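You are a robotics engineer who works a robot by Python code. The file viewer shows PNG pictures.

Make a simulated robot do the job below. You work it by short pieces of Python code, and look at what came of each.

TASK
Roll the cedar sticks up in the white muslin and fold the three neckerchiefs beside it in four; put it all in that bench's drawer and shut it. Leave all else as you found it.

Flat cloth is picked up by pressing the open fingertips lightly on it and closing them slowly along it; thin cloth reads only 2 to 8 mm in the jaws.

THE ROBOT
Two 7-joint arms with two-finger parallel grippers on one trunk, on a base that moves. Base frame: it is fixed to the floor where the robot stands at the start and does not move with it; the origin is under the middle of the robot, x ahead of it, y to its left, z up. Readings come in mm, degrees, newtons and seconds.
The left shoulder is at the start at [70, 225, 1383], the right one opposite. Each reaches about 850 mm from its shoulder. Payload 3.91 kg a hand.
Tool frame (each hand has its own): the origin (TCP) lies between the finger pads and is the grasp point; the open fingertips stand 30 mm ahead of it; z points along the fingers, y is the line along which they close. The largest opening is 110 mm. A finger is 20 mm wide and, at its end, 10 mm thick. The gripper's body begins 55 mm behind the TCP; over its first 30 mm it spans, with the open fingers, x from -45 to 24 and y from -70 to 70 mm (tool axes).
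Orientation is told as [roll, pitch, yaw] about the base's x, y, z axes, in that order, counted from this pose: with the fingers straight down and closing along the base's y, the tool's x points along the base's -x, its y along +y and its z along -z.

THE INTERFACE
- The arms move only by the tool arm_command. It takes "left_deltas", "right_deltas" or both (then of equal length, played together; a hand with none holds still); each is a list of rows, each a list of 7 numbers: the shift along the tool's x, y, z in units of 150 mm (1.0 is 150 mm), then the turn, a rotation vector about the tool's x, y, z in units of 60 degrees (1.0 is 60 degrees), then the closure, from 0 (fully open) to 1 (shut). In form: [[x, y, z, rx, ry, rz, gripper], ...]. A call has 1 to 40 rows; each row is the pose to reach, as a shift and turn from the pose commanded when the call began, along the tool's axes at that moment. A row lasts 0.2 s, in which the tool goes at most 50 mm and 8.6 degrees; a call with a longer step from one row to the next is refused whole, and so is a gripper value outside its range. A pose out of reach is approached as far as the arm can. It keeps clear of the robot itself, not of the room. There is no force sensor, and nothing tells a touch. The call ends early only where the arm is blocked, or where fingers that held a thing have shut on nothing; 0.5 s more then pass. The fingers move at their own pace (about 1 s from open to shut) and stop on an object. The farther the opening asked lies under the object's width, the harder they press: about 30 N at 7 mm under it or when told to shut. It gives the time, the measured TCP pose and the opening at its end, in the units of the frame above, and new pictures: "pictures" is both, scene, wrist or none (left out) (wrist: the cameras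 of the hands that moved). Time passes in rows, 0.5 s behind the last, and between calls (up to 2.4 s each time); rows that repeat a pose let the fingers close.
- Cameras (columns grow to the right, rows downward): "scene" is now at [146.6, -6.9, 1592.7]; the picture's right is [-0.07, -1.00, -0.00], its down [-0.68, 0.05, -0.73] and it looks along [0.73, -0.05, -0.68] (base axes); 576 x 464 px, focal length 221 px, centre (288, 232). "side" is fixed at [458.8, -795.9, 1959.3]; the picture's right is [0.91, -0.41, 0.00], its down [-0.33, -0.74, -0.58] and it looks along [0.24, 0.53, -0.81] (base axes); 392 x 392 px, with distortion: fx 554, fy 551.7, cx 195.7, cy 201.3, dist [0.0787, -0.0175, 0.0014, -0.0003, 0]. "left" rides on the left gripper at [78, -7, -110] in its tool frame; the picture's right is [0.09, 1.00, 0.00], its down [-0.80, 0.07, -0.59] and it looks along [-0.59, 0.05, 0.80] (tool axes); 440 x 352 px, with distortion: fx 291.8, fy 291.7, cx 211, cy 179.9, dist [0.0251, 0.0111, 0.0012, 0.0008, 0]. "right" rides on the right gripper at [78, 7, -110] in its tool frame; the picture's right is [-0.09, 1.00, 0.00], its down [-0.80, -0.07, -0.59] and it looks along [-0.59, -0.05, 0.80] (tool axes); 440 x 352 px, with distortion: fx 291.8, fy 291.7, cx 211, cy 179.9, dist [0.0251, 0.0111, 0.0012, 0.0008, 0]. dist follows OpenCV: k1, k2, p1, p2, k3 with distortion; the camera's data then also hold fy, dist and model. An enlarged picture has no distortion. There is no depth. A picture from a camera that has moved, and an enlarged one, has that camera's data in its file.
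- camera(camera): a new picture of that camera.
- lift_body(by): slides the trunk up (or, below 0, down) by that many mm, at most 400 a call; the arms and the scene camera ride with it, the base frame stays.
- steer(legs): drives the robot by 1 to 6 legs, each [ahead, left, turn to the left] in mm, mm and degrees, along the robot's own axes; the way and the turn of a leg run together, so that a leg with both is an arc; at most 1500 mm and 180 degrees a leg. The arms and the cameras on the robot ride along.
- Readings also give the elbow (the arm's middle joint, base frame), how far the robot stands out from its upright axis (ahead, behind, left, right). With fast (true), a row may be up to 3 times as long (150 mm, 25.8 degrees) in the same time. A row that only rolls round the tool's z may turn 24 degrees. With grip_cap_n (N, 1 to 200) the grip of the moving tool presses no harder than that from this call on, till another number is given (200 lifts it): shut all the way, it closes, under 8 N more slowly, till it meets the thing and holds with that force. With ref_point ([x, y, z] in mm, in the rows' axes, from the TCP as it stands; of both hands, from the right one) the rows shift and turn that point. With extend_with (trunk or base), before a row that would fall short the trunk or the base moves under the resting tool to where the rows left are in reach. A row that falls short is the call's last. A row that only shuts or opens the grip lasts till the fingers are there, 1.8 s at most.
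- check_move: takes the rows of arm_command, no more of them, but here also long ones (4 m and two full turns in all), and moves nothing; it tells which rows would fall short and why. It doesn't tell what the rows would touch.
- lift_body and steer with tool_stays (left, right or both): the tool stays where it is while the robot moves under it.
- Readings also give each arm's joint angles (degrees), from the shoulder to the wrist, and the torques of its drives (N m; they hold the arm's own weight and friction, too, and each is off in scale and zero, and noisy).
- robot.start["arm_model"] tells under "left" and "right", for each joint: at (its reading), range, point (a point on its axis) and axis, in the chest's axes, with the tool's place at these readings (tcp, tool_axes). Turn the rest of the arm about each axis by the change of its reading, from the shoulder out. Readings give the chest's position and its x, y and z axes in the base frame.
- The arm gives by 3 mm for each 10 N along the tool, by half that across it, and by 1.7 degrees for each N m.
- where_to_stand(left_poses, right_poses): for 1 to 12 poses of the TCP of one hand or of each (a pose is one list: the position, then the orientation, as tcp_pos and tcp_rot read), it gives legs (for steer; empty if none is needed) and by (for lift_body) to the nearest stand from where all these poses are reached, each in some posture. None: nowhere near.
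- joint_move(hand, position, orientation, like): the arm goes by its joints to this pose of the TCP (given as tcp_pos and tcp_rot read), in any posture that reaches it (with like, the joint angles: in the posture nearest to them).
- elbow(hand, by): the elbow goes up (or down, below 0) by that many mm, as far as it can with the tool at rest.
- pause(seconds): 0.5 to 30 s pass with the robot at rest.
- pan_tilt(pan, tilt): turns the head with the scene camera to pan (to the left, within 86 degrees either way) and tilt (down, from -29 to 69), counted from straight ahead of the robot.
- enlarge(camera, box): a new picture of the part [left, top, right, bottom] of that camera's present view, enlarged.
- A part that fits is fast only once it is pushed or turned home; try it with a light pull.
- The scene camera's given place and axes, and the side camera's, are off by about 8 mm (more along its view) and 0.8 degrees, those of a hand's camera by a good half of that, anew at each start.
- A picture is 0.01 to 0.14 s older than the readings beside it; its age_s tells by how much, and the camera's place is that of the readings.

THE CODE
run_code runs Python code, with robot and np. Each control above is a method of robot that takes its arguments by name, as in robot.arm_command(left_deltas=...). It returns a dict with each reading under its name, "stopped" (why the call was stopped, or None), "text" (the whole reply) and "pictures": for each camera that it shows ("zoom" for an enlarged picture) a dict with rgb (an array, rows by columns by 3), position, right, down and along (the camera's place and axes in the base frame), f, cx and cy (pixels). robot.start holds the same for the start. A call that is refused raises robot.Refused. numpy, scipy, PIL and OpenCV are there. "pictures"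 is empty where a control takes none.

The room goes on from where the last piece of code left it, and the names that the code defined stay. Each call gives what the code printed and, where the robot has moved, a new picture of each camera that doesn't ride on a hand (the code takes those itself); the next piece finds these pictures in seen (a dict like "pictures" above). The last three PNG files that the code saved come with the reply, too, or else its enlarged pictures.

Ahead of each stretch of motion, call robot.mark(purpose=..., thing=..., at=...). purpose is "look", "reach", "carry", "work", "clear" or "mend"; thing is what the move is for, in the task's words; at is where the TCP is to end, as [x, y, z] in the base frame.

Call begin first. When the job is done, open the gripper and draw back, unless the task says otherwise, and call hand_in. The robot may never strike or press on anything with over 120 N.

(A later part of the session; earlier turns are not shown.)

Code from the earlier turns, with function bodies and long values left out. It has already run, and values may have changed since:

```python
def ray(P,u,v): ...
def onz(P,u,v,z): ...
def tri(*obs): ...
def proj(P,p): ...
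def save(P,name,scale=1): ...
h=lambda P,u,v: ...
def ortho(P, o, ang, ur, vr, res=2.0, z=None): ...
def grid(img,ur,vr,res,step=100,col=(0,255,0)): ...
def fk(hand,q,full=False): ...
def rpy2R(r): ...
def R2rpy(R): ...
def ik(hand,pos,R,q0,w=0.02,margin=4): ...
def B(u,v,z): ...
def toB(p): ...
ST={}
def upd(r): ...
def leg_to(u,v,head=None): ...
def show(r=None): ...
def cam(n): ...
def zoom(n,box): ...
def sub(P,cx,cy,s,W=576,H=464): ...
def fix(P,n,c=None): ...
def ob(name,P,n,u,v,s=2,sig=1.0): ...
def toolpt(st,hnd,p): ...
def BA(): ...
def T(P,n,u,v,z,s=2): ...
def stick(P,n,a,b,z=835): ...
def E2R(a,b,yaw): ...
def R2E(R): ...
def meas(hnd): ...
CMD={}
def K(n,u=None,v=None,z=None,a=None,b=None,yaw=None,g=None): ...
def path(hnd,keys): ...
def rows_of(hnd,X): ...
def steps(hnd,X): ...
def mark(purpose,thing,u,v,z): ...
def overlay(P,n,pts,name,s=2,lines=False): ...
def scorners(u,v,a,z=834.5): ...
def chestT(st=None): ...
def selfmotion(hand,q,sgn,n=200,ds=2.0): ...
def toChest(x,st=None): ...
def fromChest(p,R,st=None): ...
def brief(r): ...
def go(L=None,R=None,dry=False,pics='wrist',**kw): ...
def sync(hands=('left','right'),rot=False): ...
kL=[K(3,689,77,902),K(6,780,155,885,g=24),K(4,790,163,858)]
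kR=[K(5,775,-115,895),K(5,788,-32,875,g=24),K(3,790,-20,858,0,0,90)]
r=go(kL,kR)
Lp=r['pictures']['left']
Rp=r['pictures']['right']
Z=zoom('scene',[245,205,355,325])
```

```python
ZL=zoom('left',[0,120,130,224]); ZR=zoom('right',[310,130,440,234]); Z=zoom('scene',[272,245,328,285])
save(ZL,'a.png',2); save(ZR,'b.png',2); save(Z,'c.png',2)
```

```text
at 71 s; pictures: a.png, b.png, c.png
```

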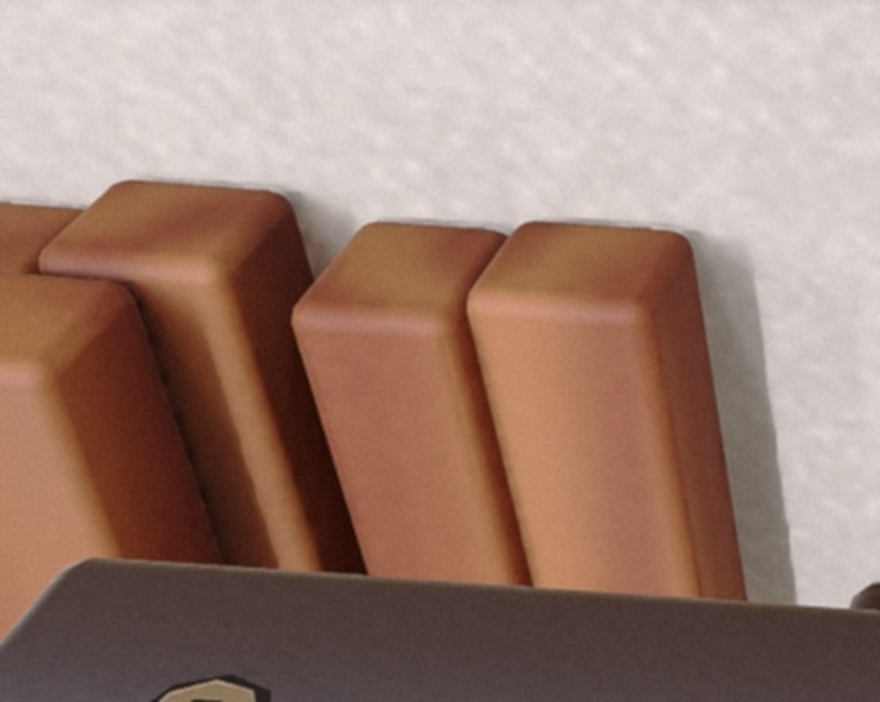

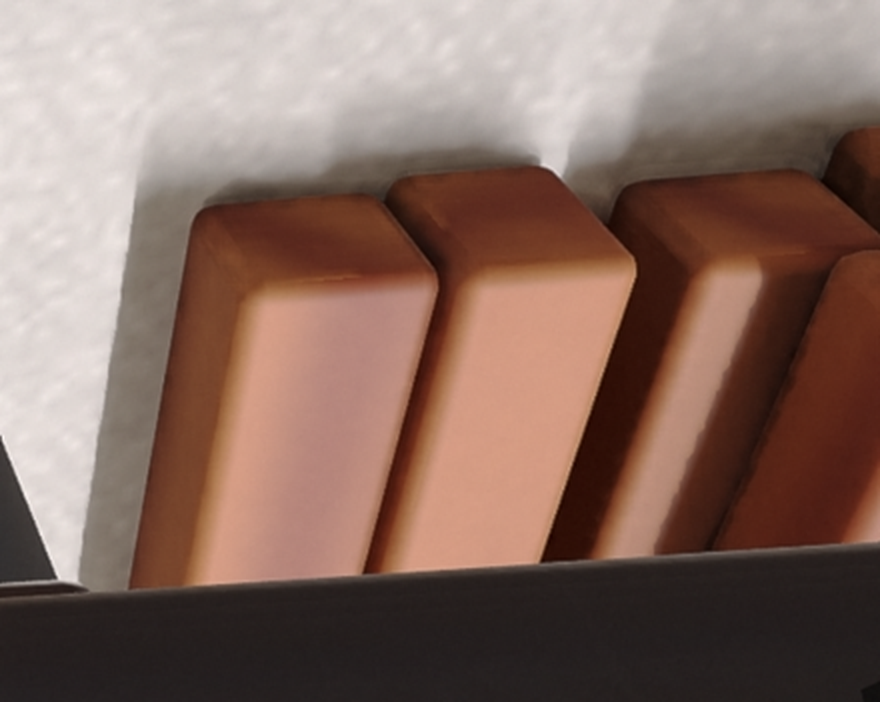

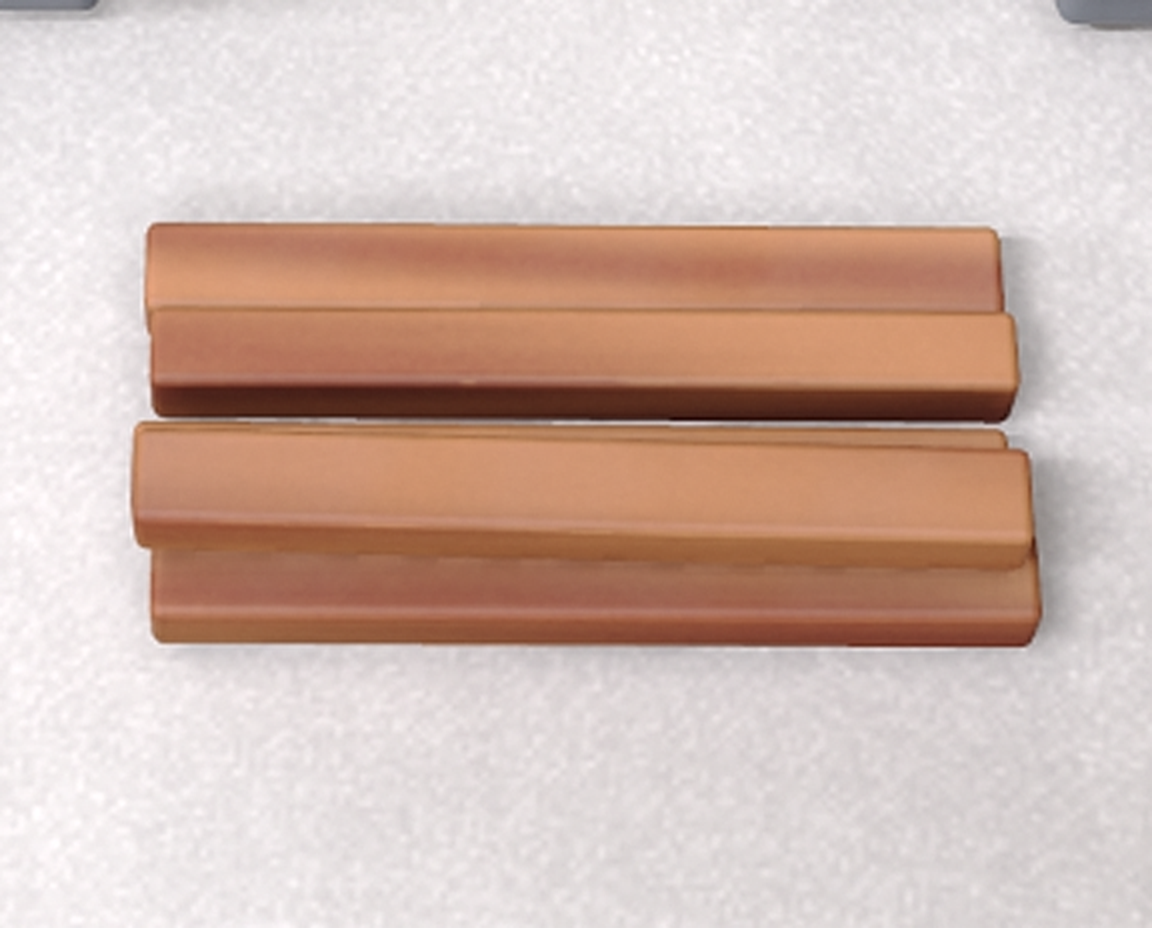

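```python
def force(hand,tau0,st=None):
    st=st or ST; q=np.array(st[hand+'_joint angles']); p,_=fk(hand,q)
    J=np.array([(fk(hand,q+np.eye(7)[k]*.01)[0]-p)/np.radians(.01)/1000 for k in range(7)])
    return np.linalg.lstsq(J,-(np.array(st[hand+'_joint torques'])-np.array(tau0)),rcond=None)[0]
def taus(): return {h:np.array(ST[h+'_joint torques']) for h in('left','right')}
sync(); t0=taus()
mark('reach','the white muslin',789.5,163,850)
r=go([K(3,789.5,163,849.5,0,0,-90)],[K(3,789.5,-20,849.5,0,0,90)])
print([force(h,t0[h]) for h in t0])
save(np.hstack([r['pictures']['left']['rgb'],r['pictures']['right']['rgb']]),'a.png',1.5)
```

```text
left at [789.5 162.7 851.2  -0.1  -0.2 -89.9] err [-0.  -0.3  1.7 -0.1 -0.2  0.1] open 23.8 q [  76   10 -110   65  -64   -4   56]
right at [789.1 -19.6 851.3  -0.2   0.   89.9] err [-0.4  0.4  1.8 -0.2  0.  -0.1] open 22.8 q [  80   23 -116   75  -59   -2   54]
[array([-0.2,  1.7,  4.7]), array([-0.8, -0.8,  4.9])]
at 72 s; pictures: scene, side, a.png
```

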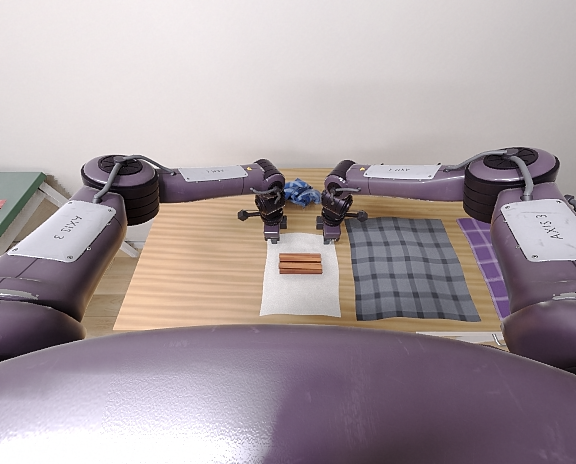

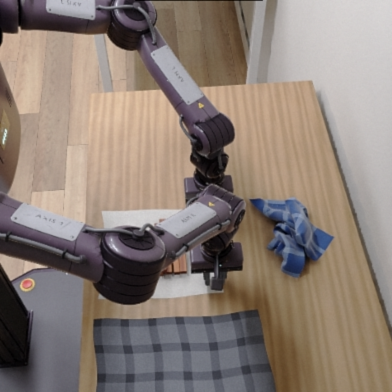

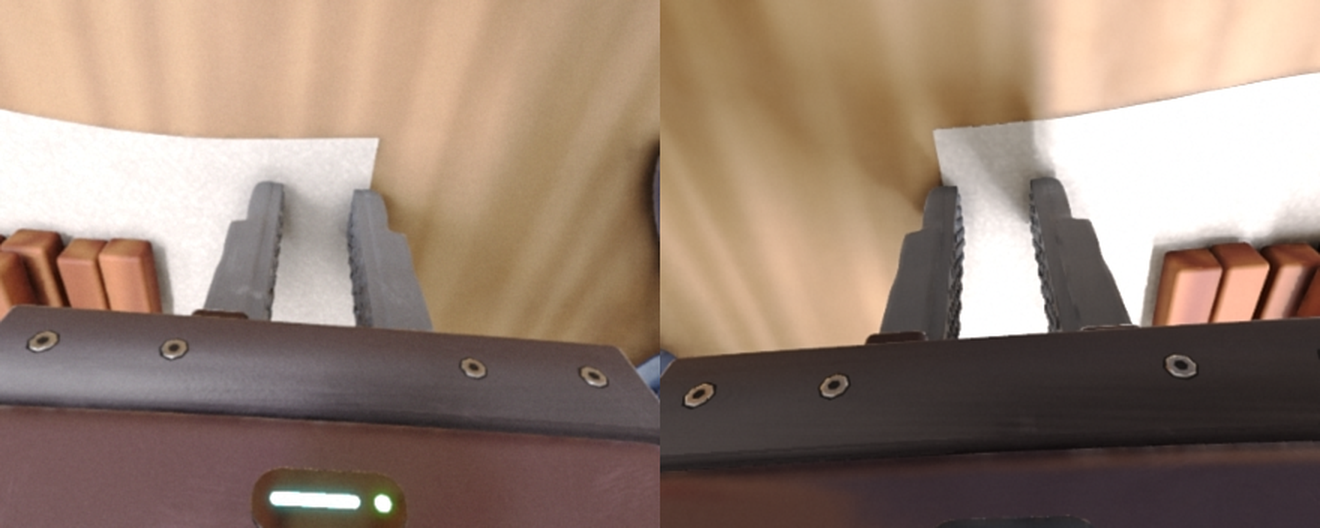

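```python
def pinch_rows(hnd,shift,step=4.5,hold=2,lag=1):
    c=CMD[hnd].copy(); g0=c[6]; n=int(np.ceil(g0/step)); X=[]
    for i in range(1,n+1+hold):
        x=c.copy(); x[6]=max(0,g0*(1-i/n)); s=np.clip((i-lag)/n,0,1); x[:2]+=np.array(shift)*s; X.append(x)
    return np.array(X)
def then(hnd,X,keys):
    c=CMD[hnd]; CMD[hnd]=X[-1].copy(); Y=path(hnd,keys); CMD[hnd]=c; return np.vstack([X,Y])
def both(r=None,name='a.png',s=1.5):
    r=r or {'pictures':{h:cam(h) for h in('left','right')}}
    save(np.hstack([r['pictures'][h]['rgb'] for h in('left','right')]),name,s)
mark('work','the white muslin',778,163,866)
XL=then('left',pinch_rows('left',(-9,0)),[K(4,776,z=866)]); XR=then('right',pinch_rows('right',(-9,0)),[K(4,776,z=866)])
r=go(XL,XR); both(r)
save(zoom('scene',[245,205,355,325]),'b.png',1.5)
```

```text
left at [776.  162.6 865.5  -0.2   0.2 -89.9] err [ 0.  -0.4 -0.5 -0.2  0.2  0.1] open 2.0 q [  77   12 -108   71  -66   -6   59]
right at [775.9 -20.3 866.2   0.1   0.2  89.8] err [-0.1 -0.3  0.2  0.1  0.2 -0.2] open 2.0 q [  81   26 -115   80  -61   -3   56]
at 75 s; pictures: scene, side, a.png, b.png
```

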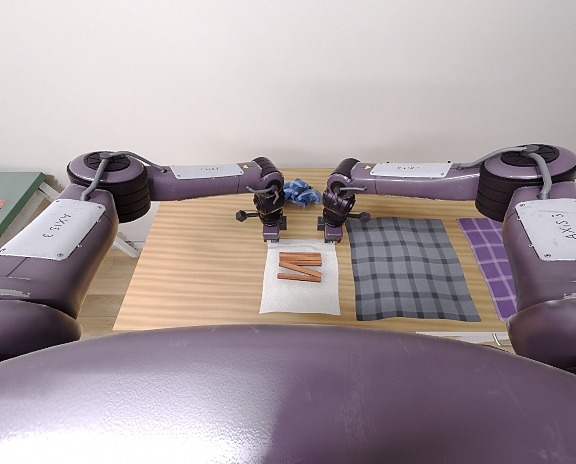

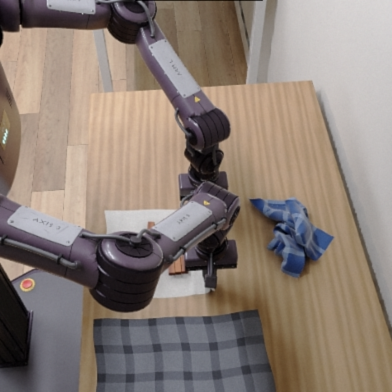

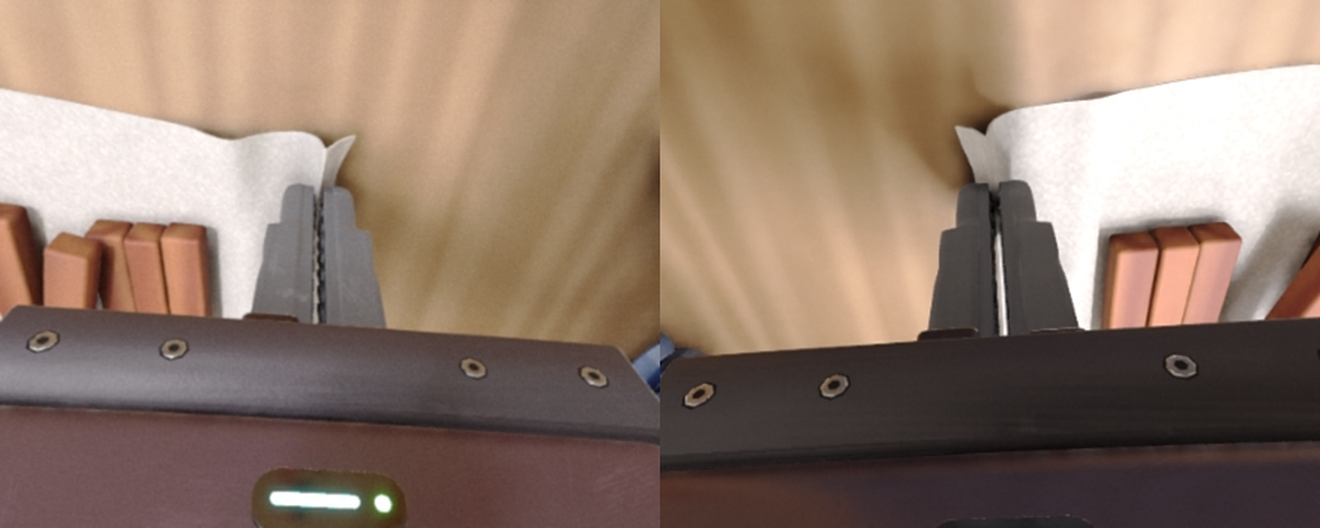

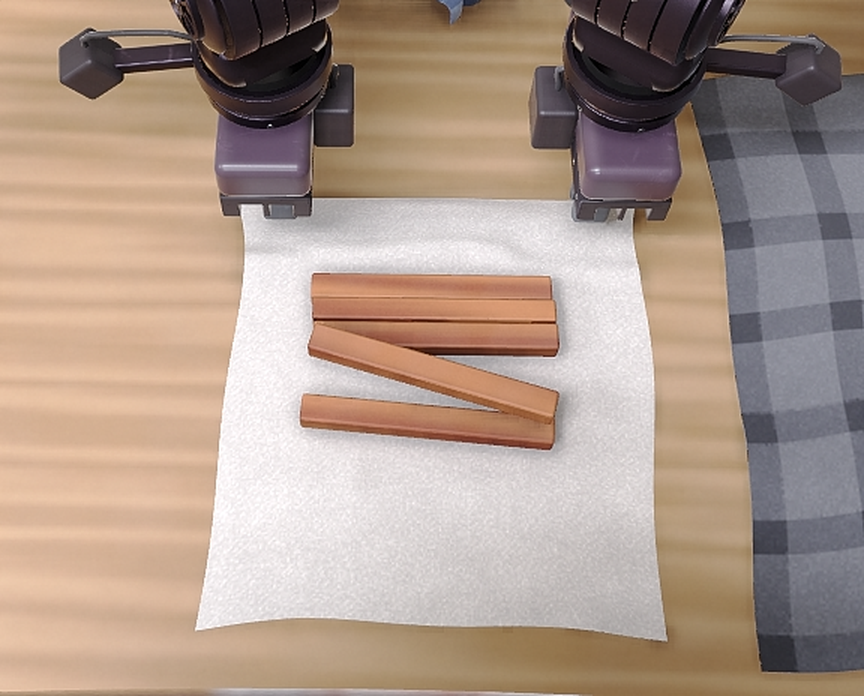

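```python
def tipdir(x): return E2R(*x[3:6])[:,2]
def tip(hnd): return CMD[hnd][:3]+30*tipdir(CMD[hnd])
def tpath(hnd,keys,start=None):
    c=CMD[hnd]; s=(c if start is None else start).copy(); s[:3]+=30*tipdir(s); CMD[hnd]=s
    X=path(hnd,keys); CMD[hnd]=c
    for x in X: x[:3]-=30*tipdir(x)
    return X
def tgo(L=None,R=None,**kw): return go(None if L is None else tpath('left',L),None if R is None else tpath('right',R),**kw)
k=[K(4,755,z=862,b=-8),K(4,730,z=873,b=-18),K(5,700,z=868,b=-28)]
tgo(k,k,dry=True)
mark('work','the white muslin',686,163,894)
r=tgo(k,k); both(r)
save(zoom('scene',[245,205,355,325]),'b.png',1.5)
```

```text
13 rows {'left': (np.float64(11.9), np.float64(2.7)), 'right': (np.float64(11.9), np.float64(2.7))}
every row is in reach
left at [686.1 163.1 894.3  -0.  -27.7 -89.9] err [ 0.2  0.1 -0.2 -0.   0.3  0.1] open 2.0 q [  77   21 -115  109  -63  -48   85]
right at [685.5 -20.1 895.4   0.  -28.   89.9] err [-0.4 -0.1  0.9  0.  -0.  -0.1] open 2.0 q [  83   39 -124  119  -48  -49   70]
at 81 s; pictures: scene, side, a.png, b.png
```

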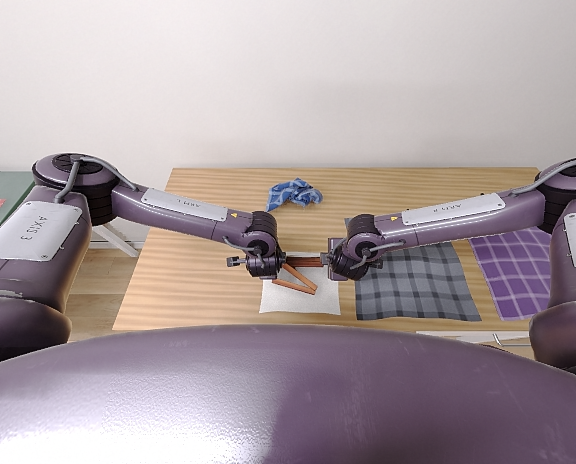

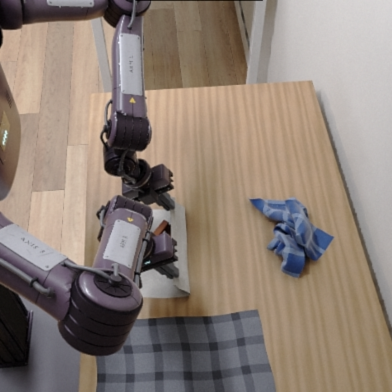

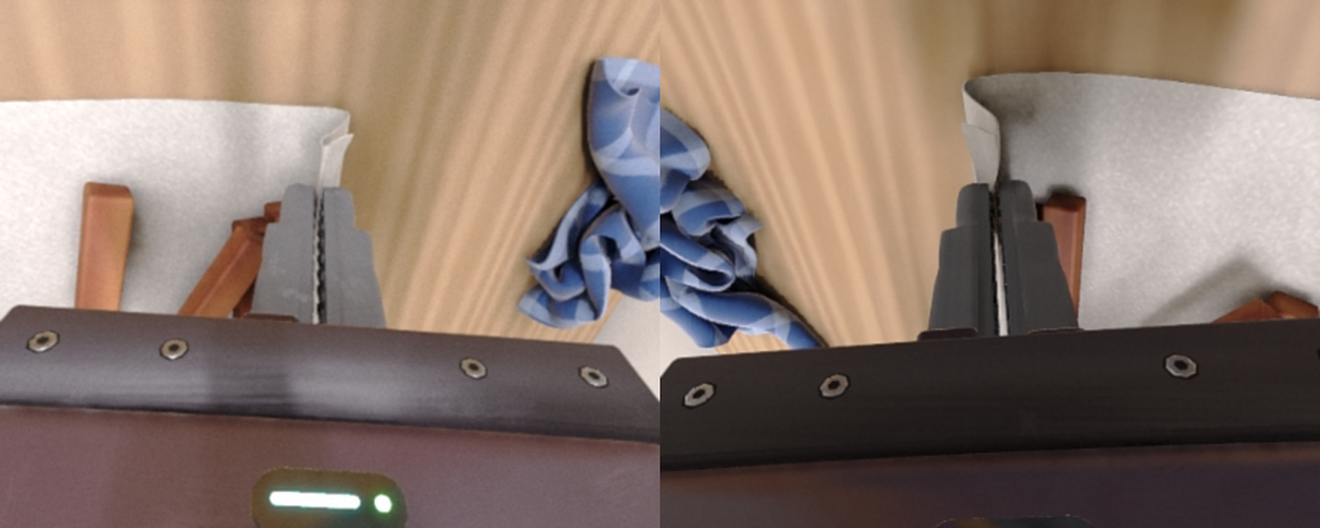

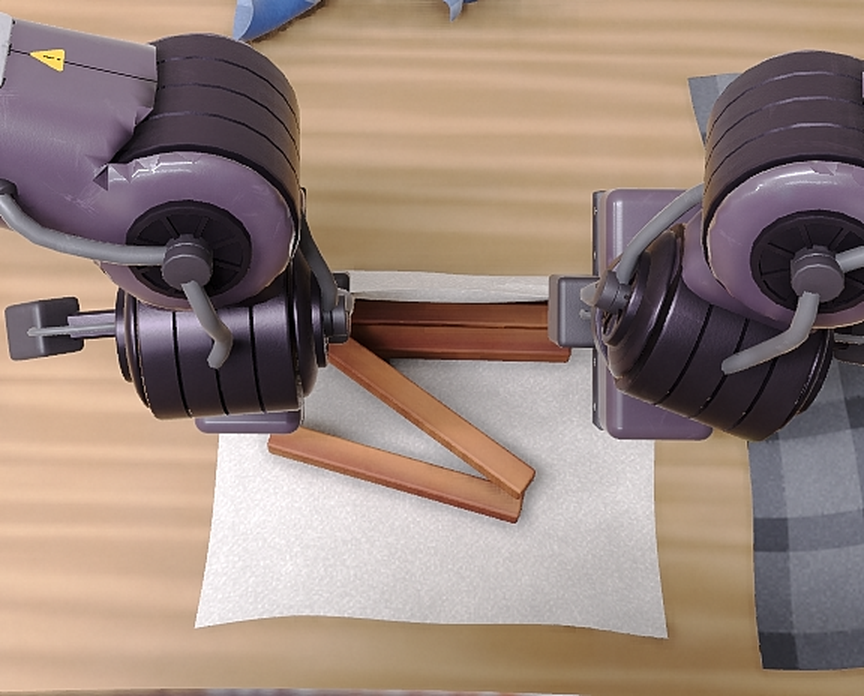

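```python
Z=zoom('scene',[255,235,345,320]); save(Z,'a.png',2)
save(zoom('side',[90,190,230,310]),'b.png',2)
r=robot.camera(camera='left'); print(r['text'][:200], r.get('time'))
save(r['pictures']['left'],'c.png',2)
```

```text
taken None
at 84 s; pictures: a.png, b.png, c.png
```

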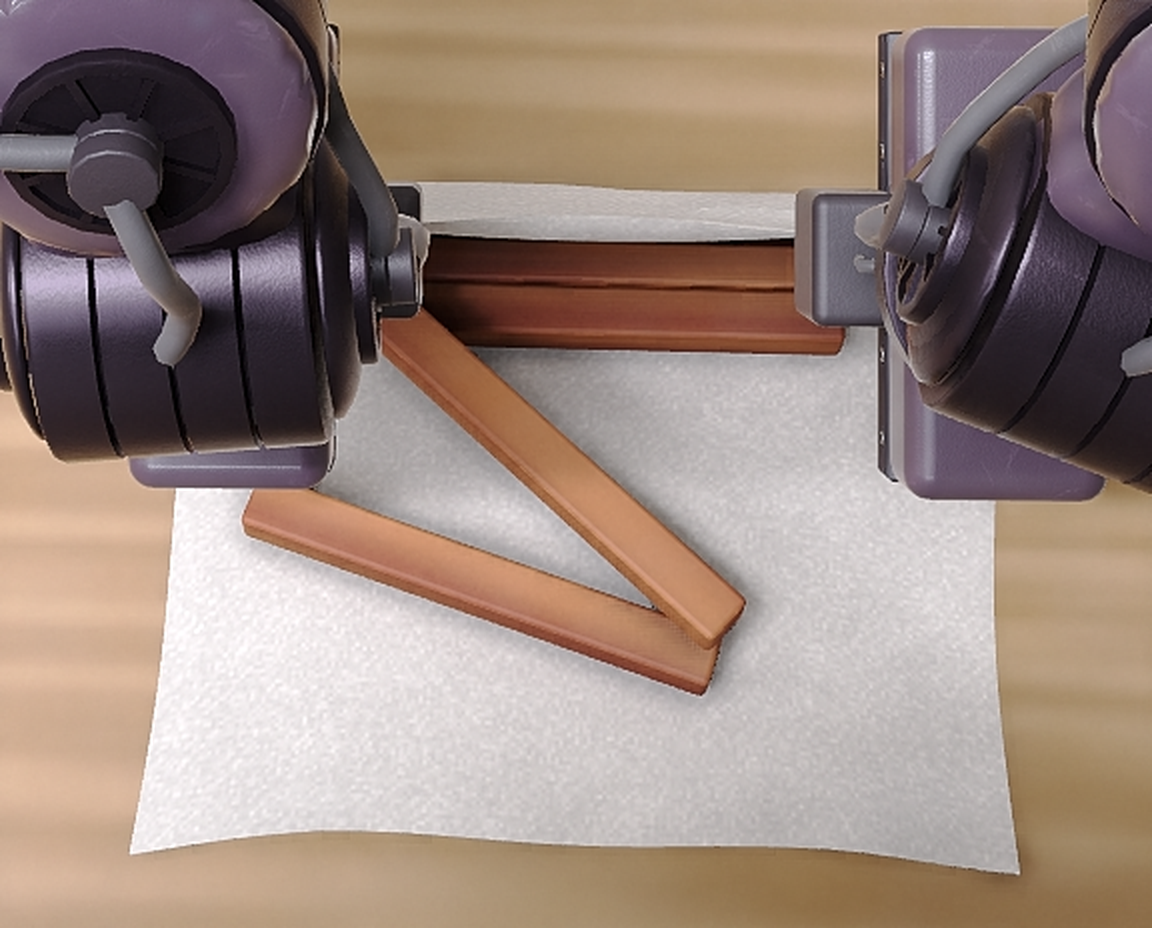

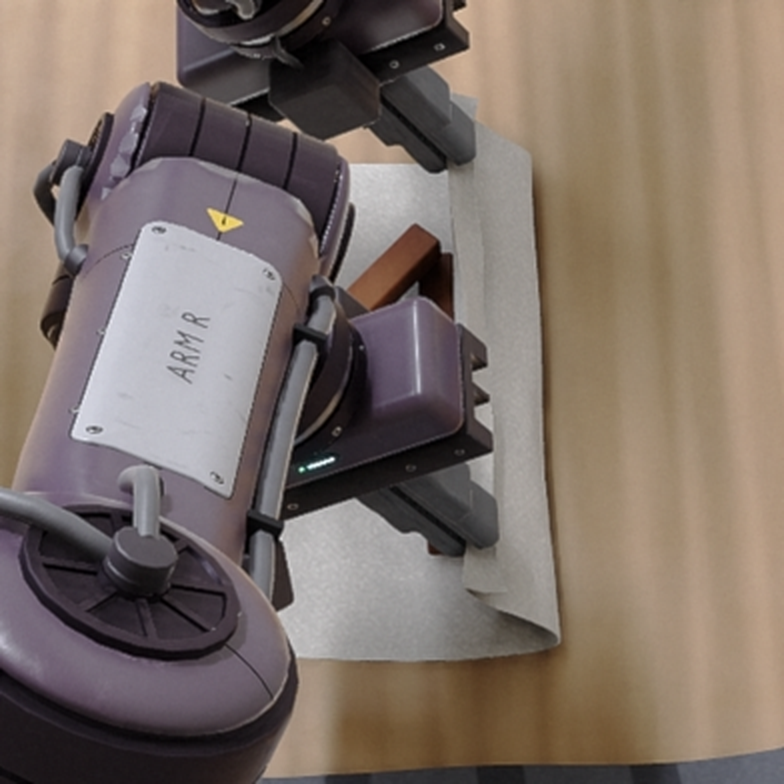

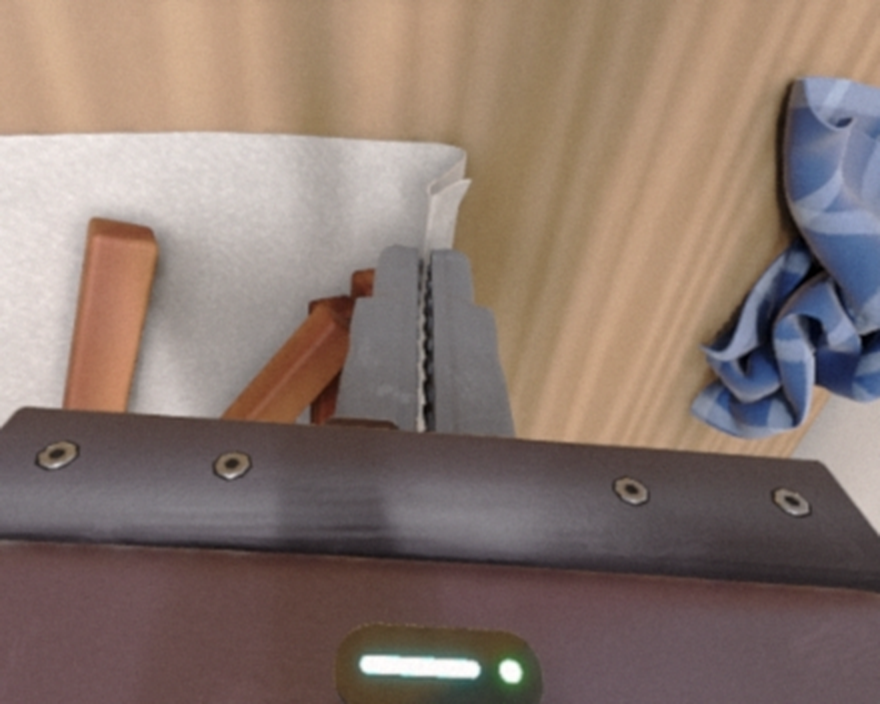

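```python
k=[K(4,735,z=871,b=-17),K(3,762,z=857,b=-7),K(4,785,z=826,b=0)]
XL=then('left',tpath('left',k),[K(1,g=30),K(3,790,z=885)])
XR=then('right',tpath('right',k),[K(1,g=30),K(3,790,z=885)])
mark('mend','the white muslin',790,163,885)
r=go(XL,XR); both(r,'b.png')
Z=zoom('scene',[245,205,355,325]); save(Z,'a.png',2); print(r['time'])
```

```text
left at [789.7 162.2 885.3  -0.   -0.1 -90. ] err [-0.3 -0.8  0.3 -0.  -0.1  0. ] open 30.0 q [  80   12 -108   70  -67   -3   59]
right at [790.  -20.6 885.2  -0.    0.2  90.1] err [-0.  -0.6  0.2 -0.   0.2  0.1] open 30.0 q [  84   25 -115   80  -62    0   56]
87.3
at 87 s; pictures: scene, side, b.png, a.png
```

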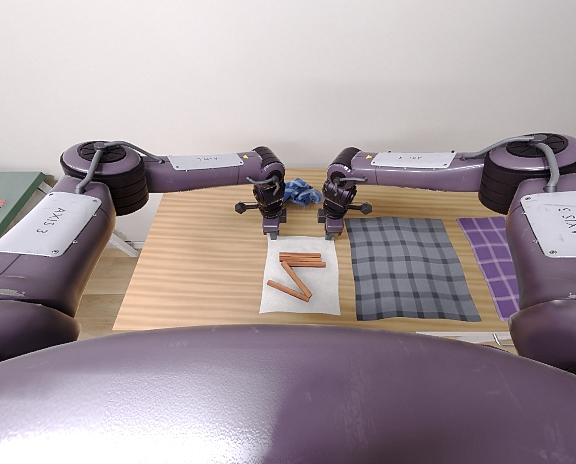

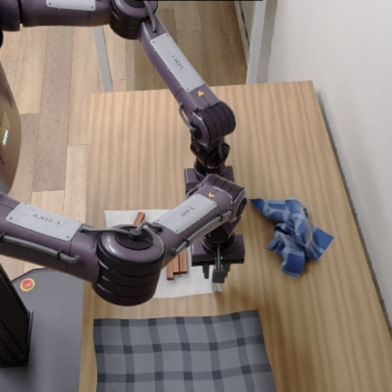

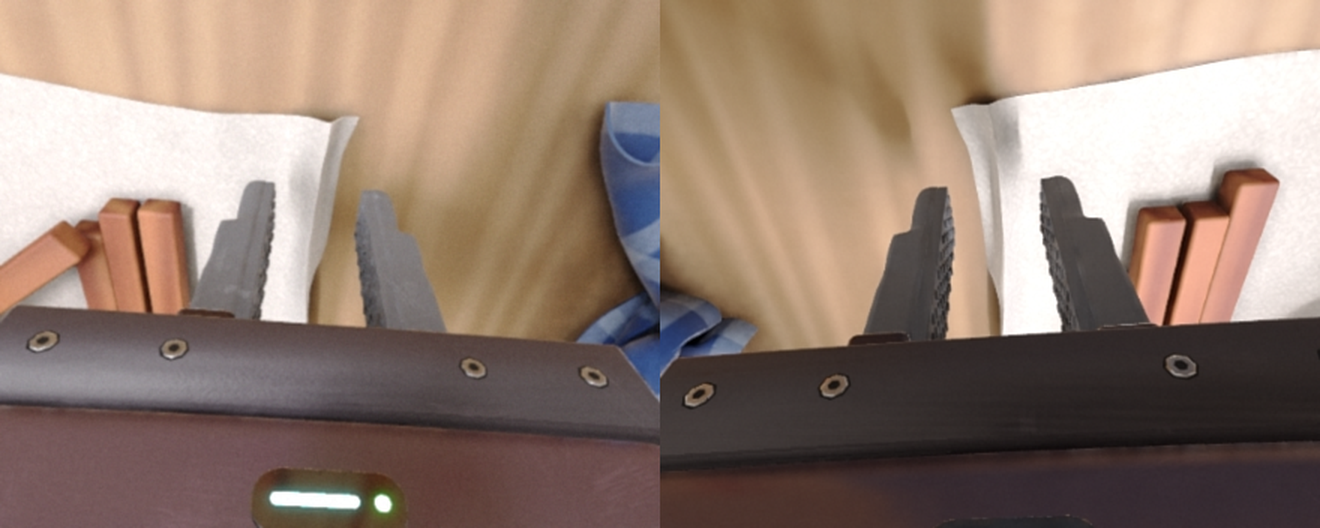

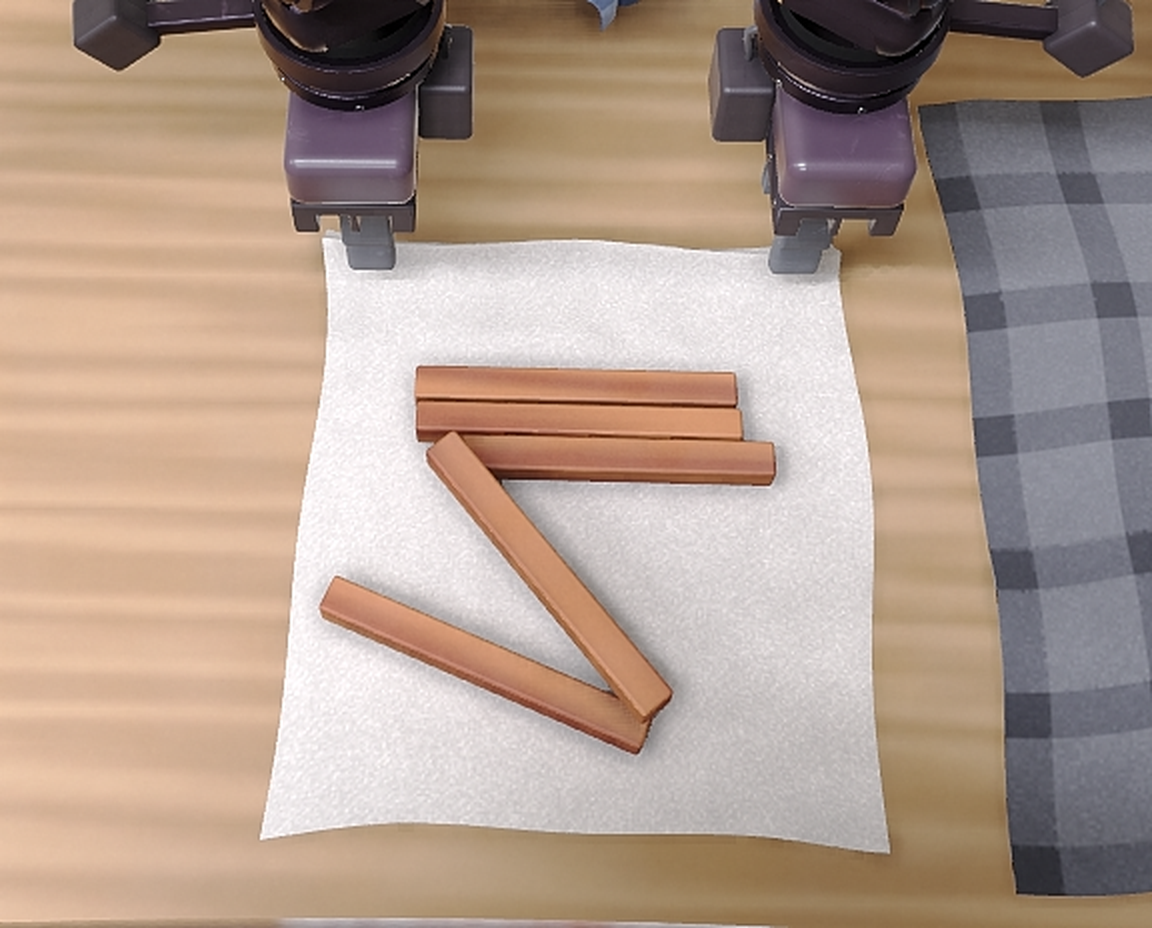

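```python
Z=zoom('scene',[245,205,355,325]); save(Z,'a.png',2)
print(stick(Z,'scene',(440,441),(658,702),848), stick(Z,'scene',(329,590),(643,730),835), stick(Z,'scene',(455,450),(774,457),835), stick(Z,'scene',(416,380),(736,387),835))
```

```text
(array([634.7,  89.1, 848. ]), -51.0, 138.1) (array([600.8, 113.5, 835. ]), -23.4, 137.1) (array([689.1,  58.9, 835. ]), -0.7, 135.3) (array([721.6,  74.7, 835. ]), -0.7, 138.9)
at 87 s; pictures: a.png
```

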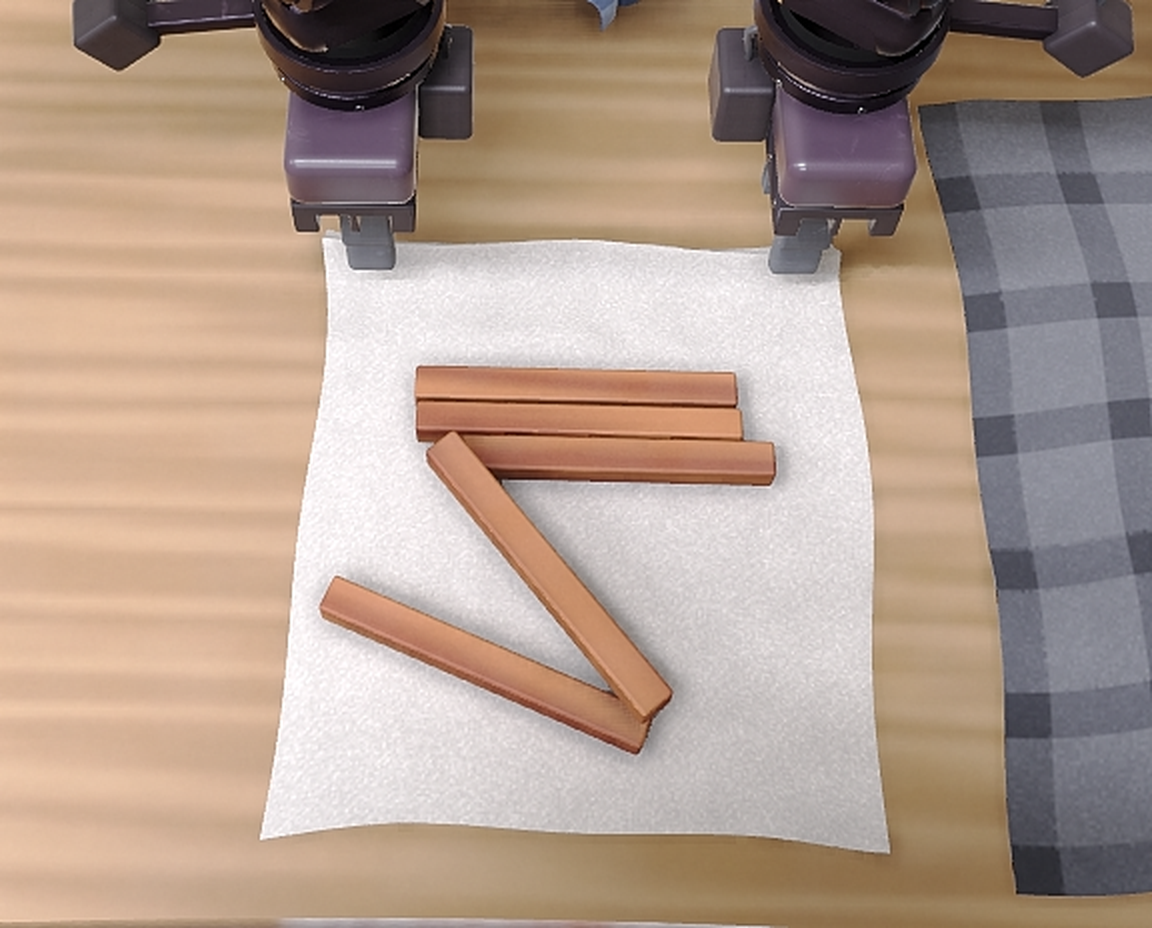

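```python
sync()
kL=[K(5,770,215,905),K(10,620,290,905,0,0,-110,34)]
kR=[K(4,770,-15,905,0,0,85),K(8,645,80,897,0,0,43,36),K(3,635.3,89,880,0,0,39.3),K(3,z=870)]
go(kL,kR,dry=True)
mark('mend','the cedar sticks',635.3,89,870)
r=go(kL,kR); save(r['pictures']['right'],'a.png',1.5)
```

```text
18 rows {'left': (np.float64(23.1), np.float64(3.0)), 'right': (np.float64(25.7), np.float64(6.8))}
every row is in reach
left at [ 620.3  290.   904.3   -0.2   -0.2 -109.9] err [ 0.3 -0.  -0.7 -0.2 -0.2  0.1] open 33.0 q [  83   47 -115  119  -65  -19   49]
right at [635.   89.1 870.5   0.    0.1  39.1] err [-0.3  0.1  0.5  0.   0.1 -0.2] open 36.0 q [  75   17 -110  100  -68  -18  133]
at 92 s; pictures: scene, side, a.png
```

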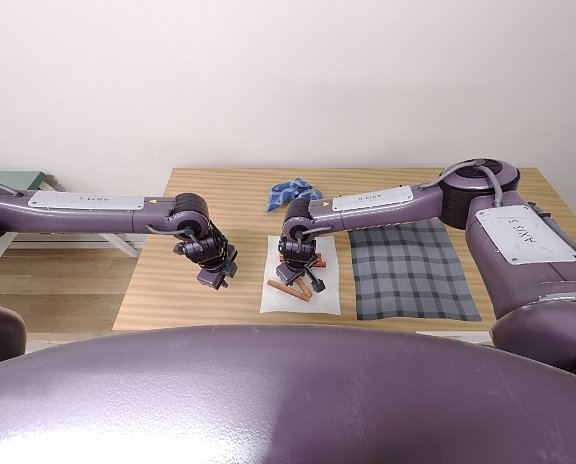

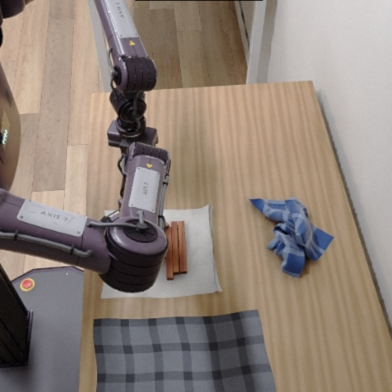

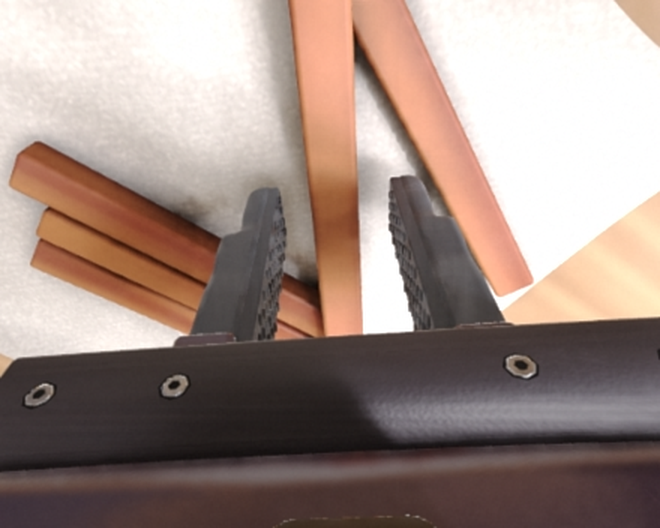

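```python
mark('mend','the cedar sticks',723.5,74.5,875)
r=go(None,[K(1,g=0),K(1),K(2,z=883),K(9,723.5,74.5,884,0,0,89.7),K(2,z=876)])
Rp=r['pictures']['right']
overlay(Rp,'right',[(c+d,v,835) for c in(722.2,689.6) for d in(-7.6,7.6) for v in (20,50,80)],'a.png')
save(zoom('side',[150,205,210,290]),'b.png',2)
```

```text
right at [723.1  74.9 876.2  -0.2   0.   89.5] err [-0.4  0.4  0.2 -0.2  0.  -0.2] open 14.9 q [  84   14 -117   87  -61   -5   74]
at 96 s; pictures: scene, side, a.png, b.png
```

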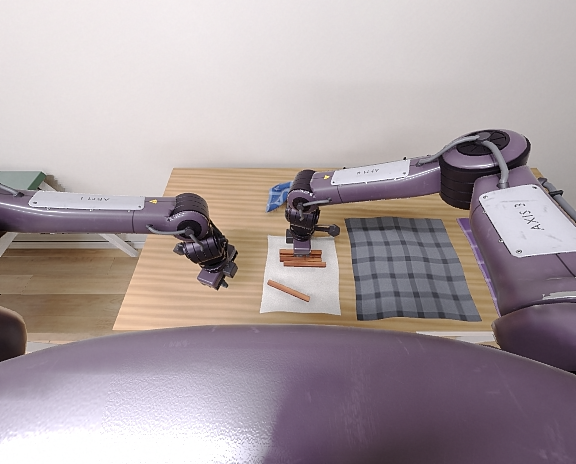

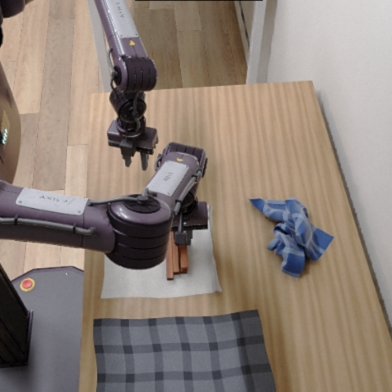

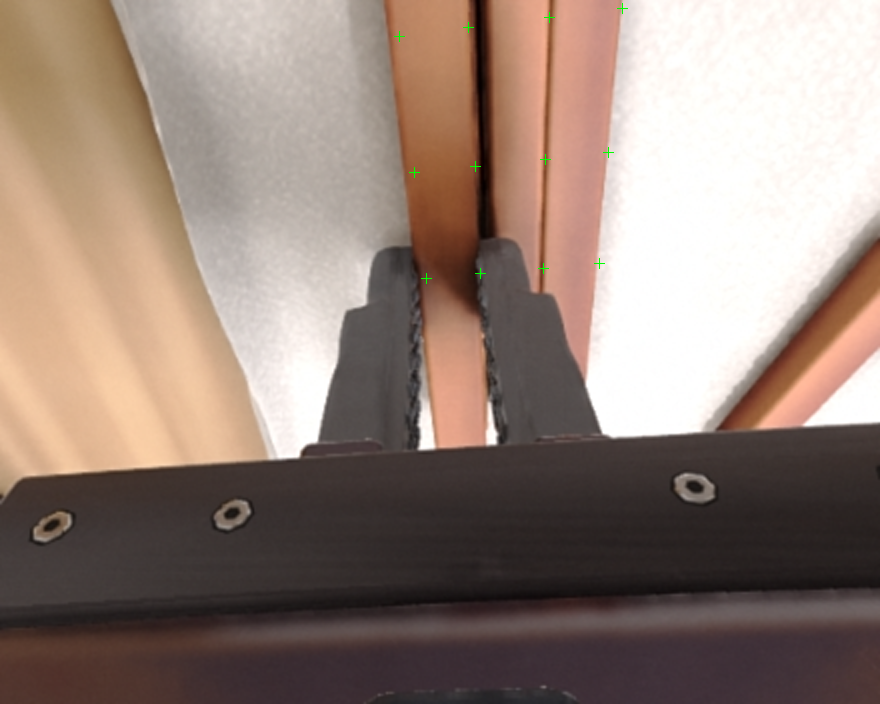

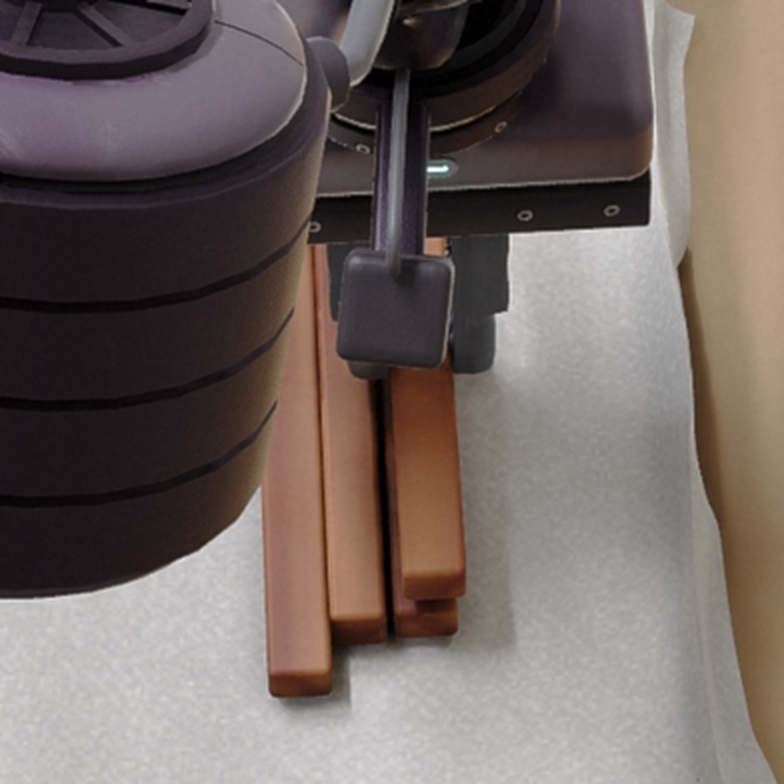

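```python
sync(); t0=taus()
r=go(None,[K(3,723.6,74.8,870.3,0,0,89.6)],pics=None); print(force('right',t0['right']))
kR=[K(1,g=24),K(1),K(3,z=897),K(8,785,-110,890,0,0,90,26)]
kL=[K(6),K(8,603,135,890,0,0,-113,32),K(3,601.3,113.5,870,0,0,-113.1),K(3,z=857)]
go(kL,kR,dry=True)
mark('mend','the cedar sticks',601.3,113.5,857)
r=go(kL,kR); save(r['pictures']['left'],'a.png',1.5)
Z=zoom('scene',[272,240,332,285]); save(Z,'b.png',1.5)
```

```text
right at [723.5  75.1 870.3  -0.1   0.   89.5] err [-0.1  0.3  0.  -0.1  0.  -0.1] open 14.9 q [  83   14 -117   86  -61   -5   73]
[-0.7 -1.   2.1]
20 rows {'left': (np.float64(27.1), np.float64(0.5)), 'right': (np.float64(35.8), np.float64(0.1))}
every row is in reach
left at [ 600.6  113.5  857.2    0.2    0.2 -112.9] err [-0.7 -0.   0.2  0.2  0.2  0.2] open 33.0 q [  73   11 -112  100  -68  -20   65]
right at [ 785.4 -110.4  890.3   -0.1    0.1   89.9] err [ 0.4 -0.4  0.3 -0.1  0.1 -0.1] open 23.8 q [  91   36 -125   86  -56    3   51]
at 102 s; pictures: scene, side, a.png, b.png
```

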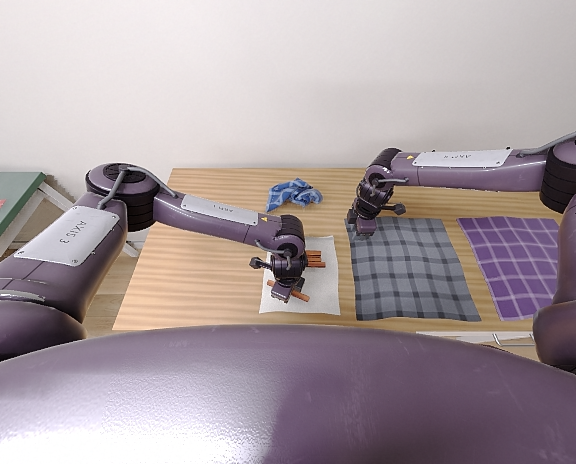

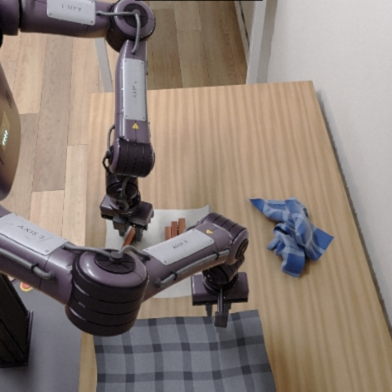

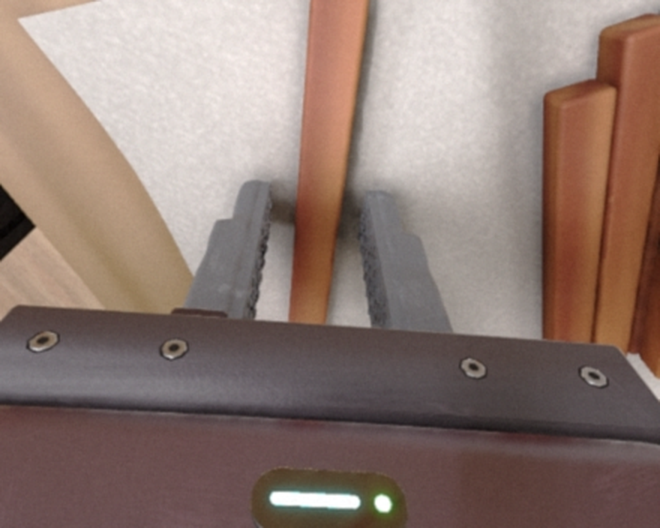

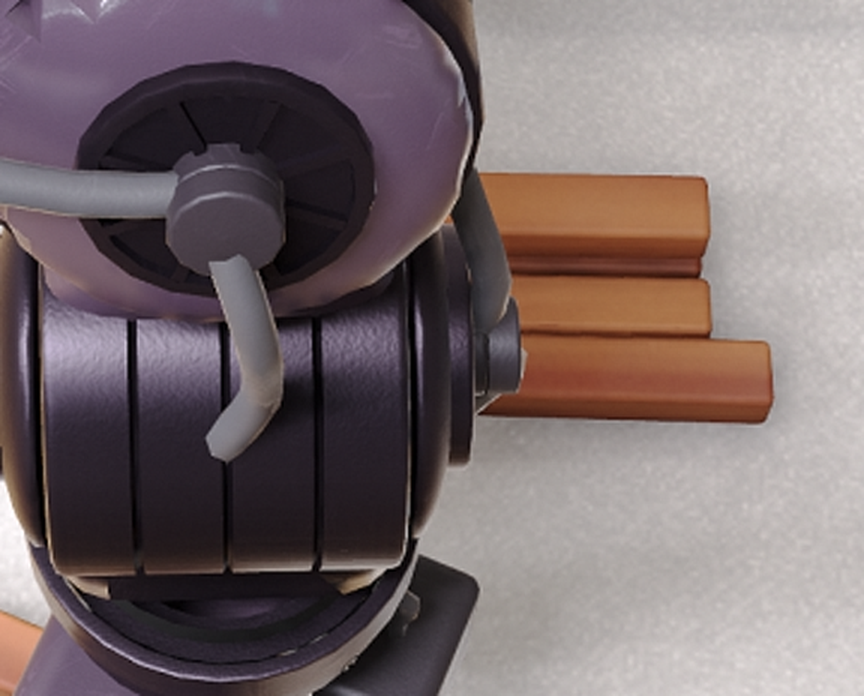

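```python
sync()
mark('mend','the cedar sticks',688.4,60.5,871)
r=go([K(1,g=0),K(1),K(3,604,111,884),K(7,688.4,60.5,886,0,0,-90.4),K(2,z=876)])
overlay(r['pictures']['left'],'left',[(689.6+d,v,835) for d in(-7.6,7.6) for v in (60,90,120)],'a.png')
save(zoom('side',[140,215,200,300]),'b.png',2)
save(zoom('scene',[272,240,332,285]),'c.png',1.5)
```

```text
left at [688.1  60.6 875.6   0.1  -0.1 -90.6] err [-0.3  0.1 -0.4  0.1 -0.1 -0.2] open 14.9 q [  73    1 -104   78  -72  -14   76]
at 106 s; pictures: scene, side, a.png, b.png, c.png
```

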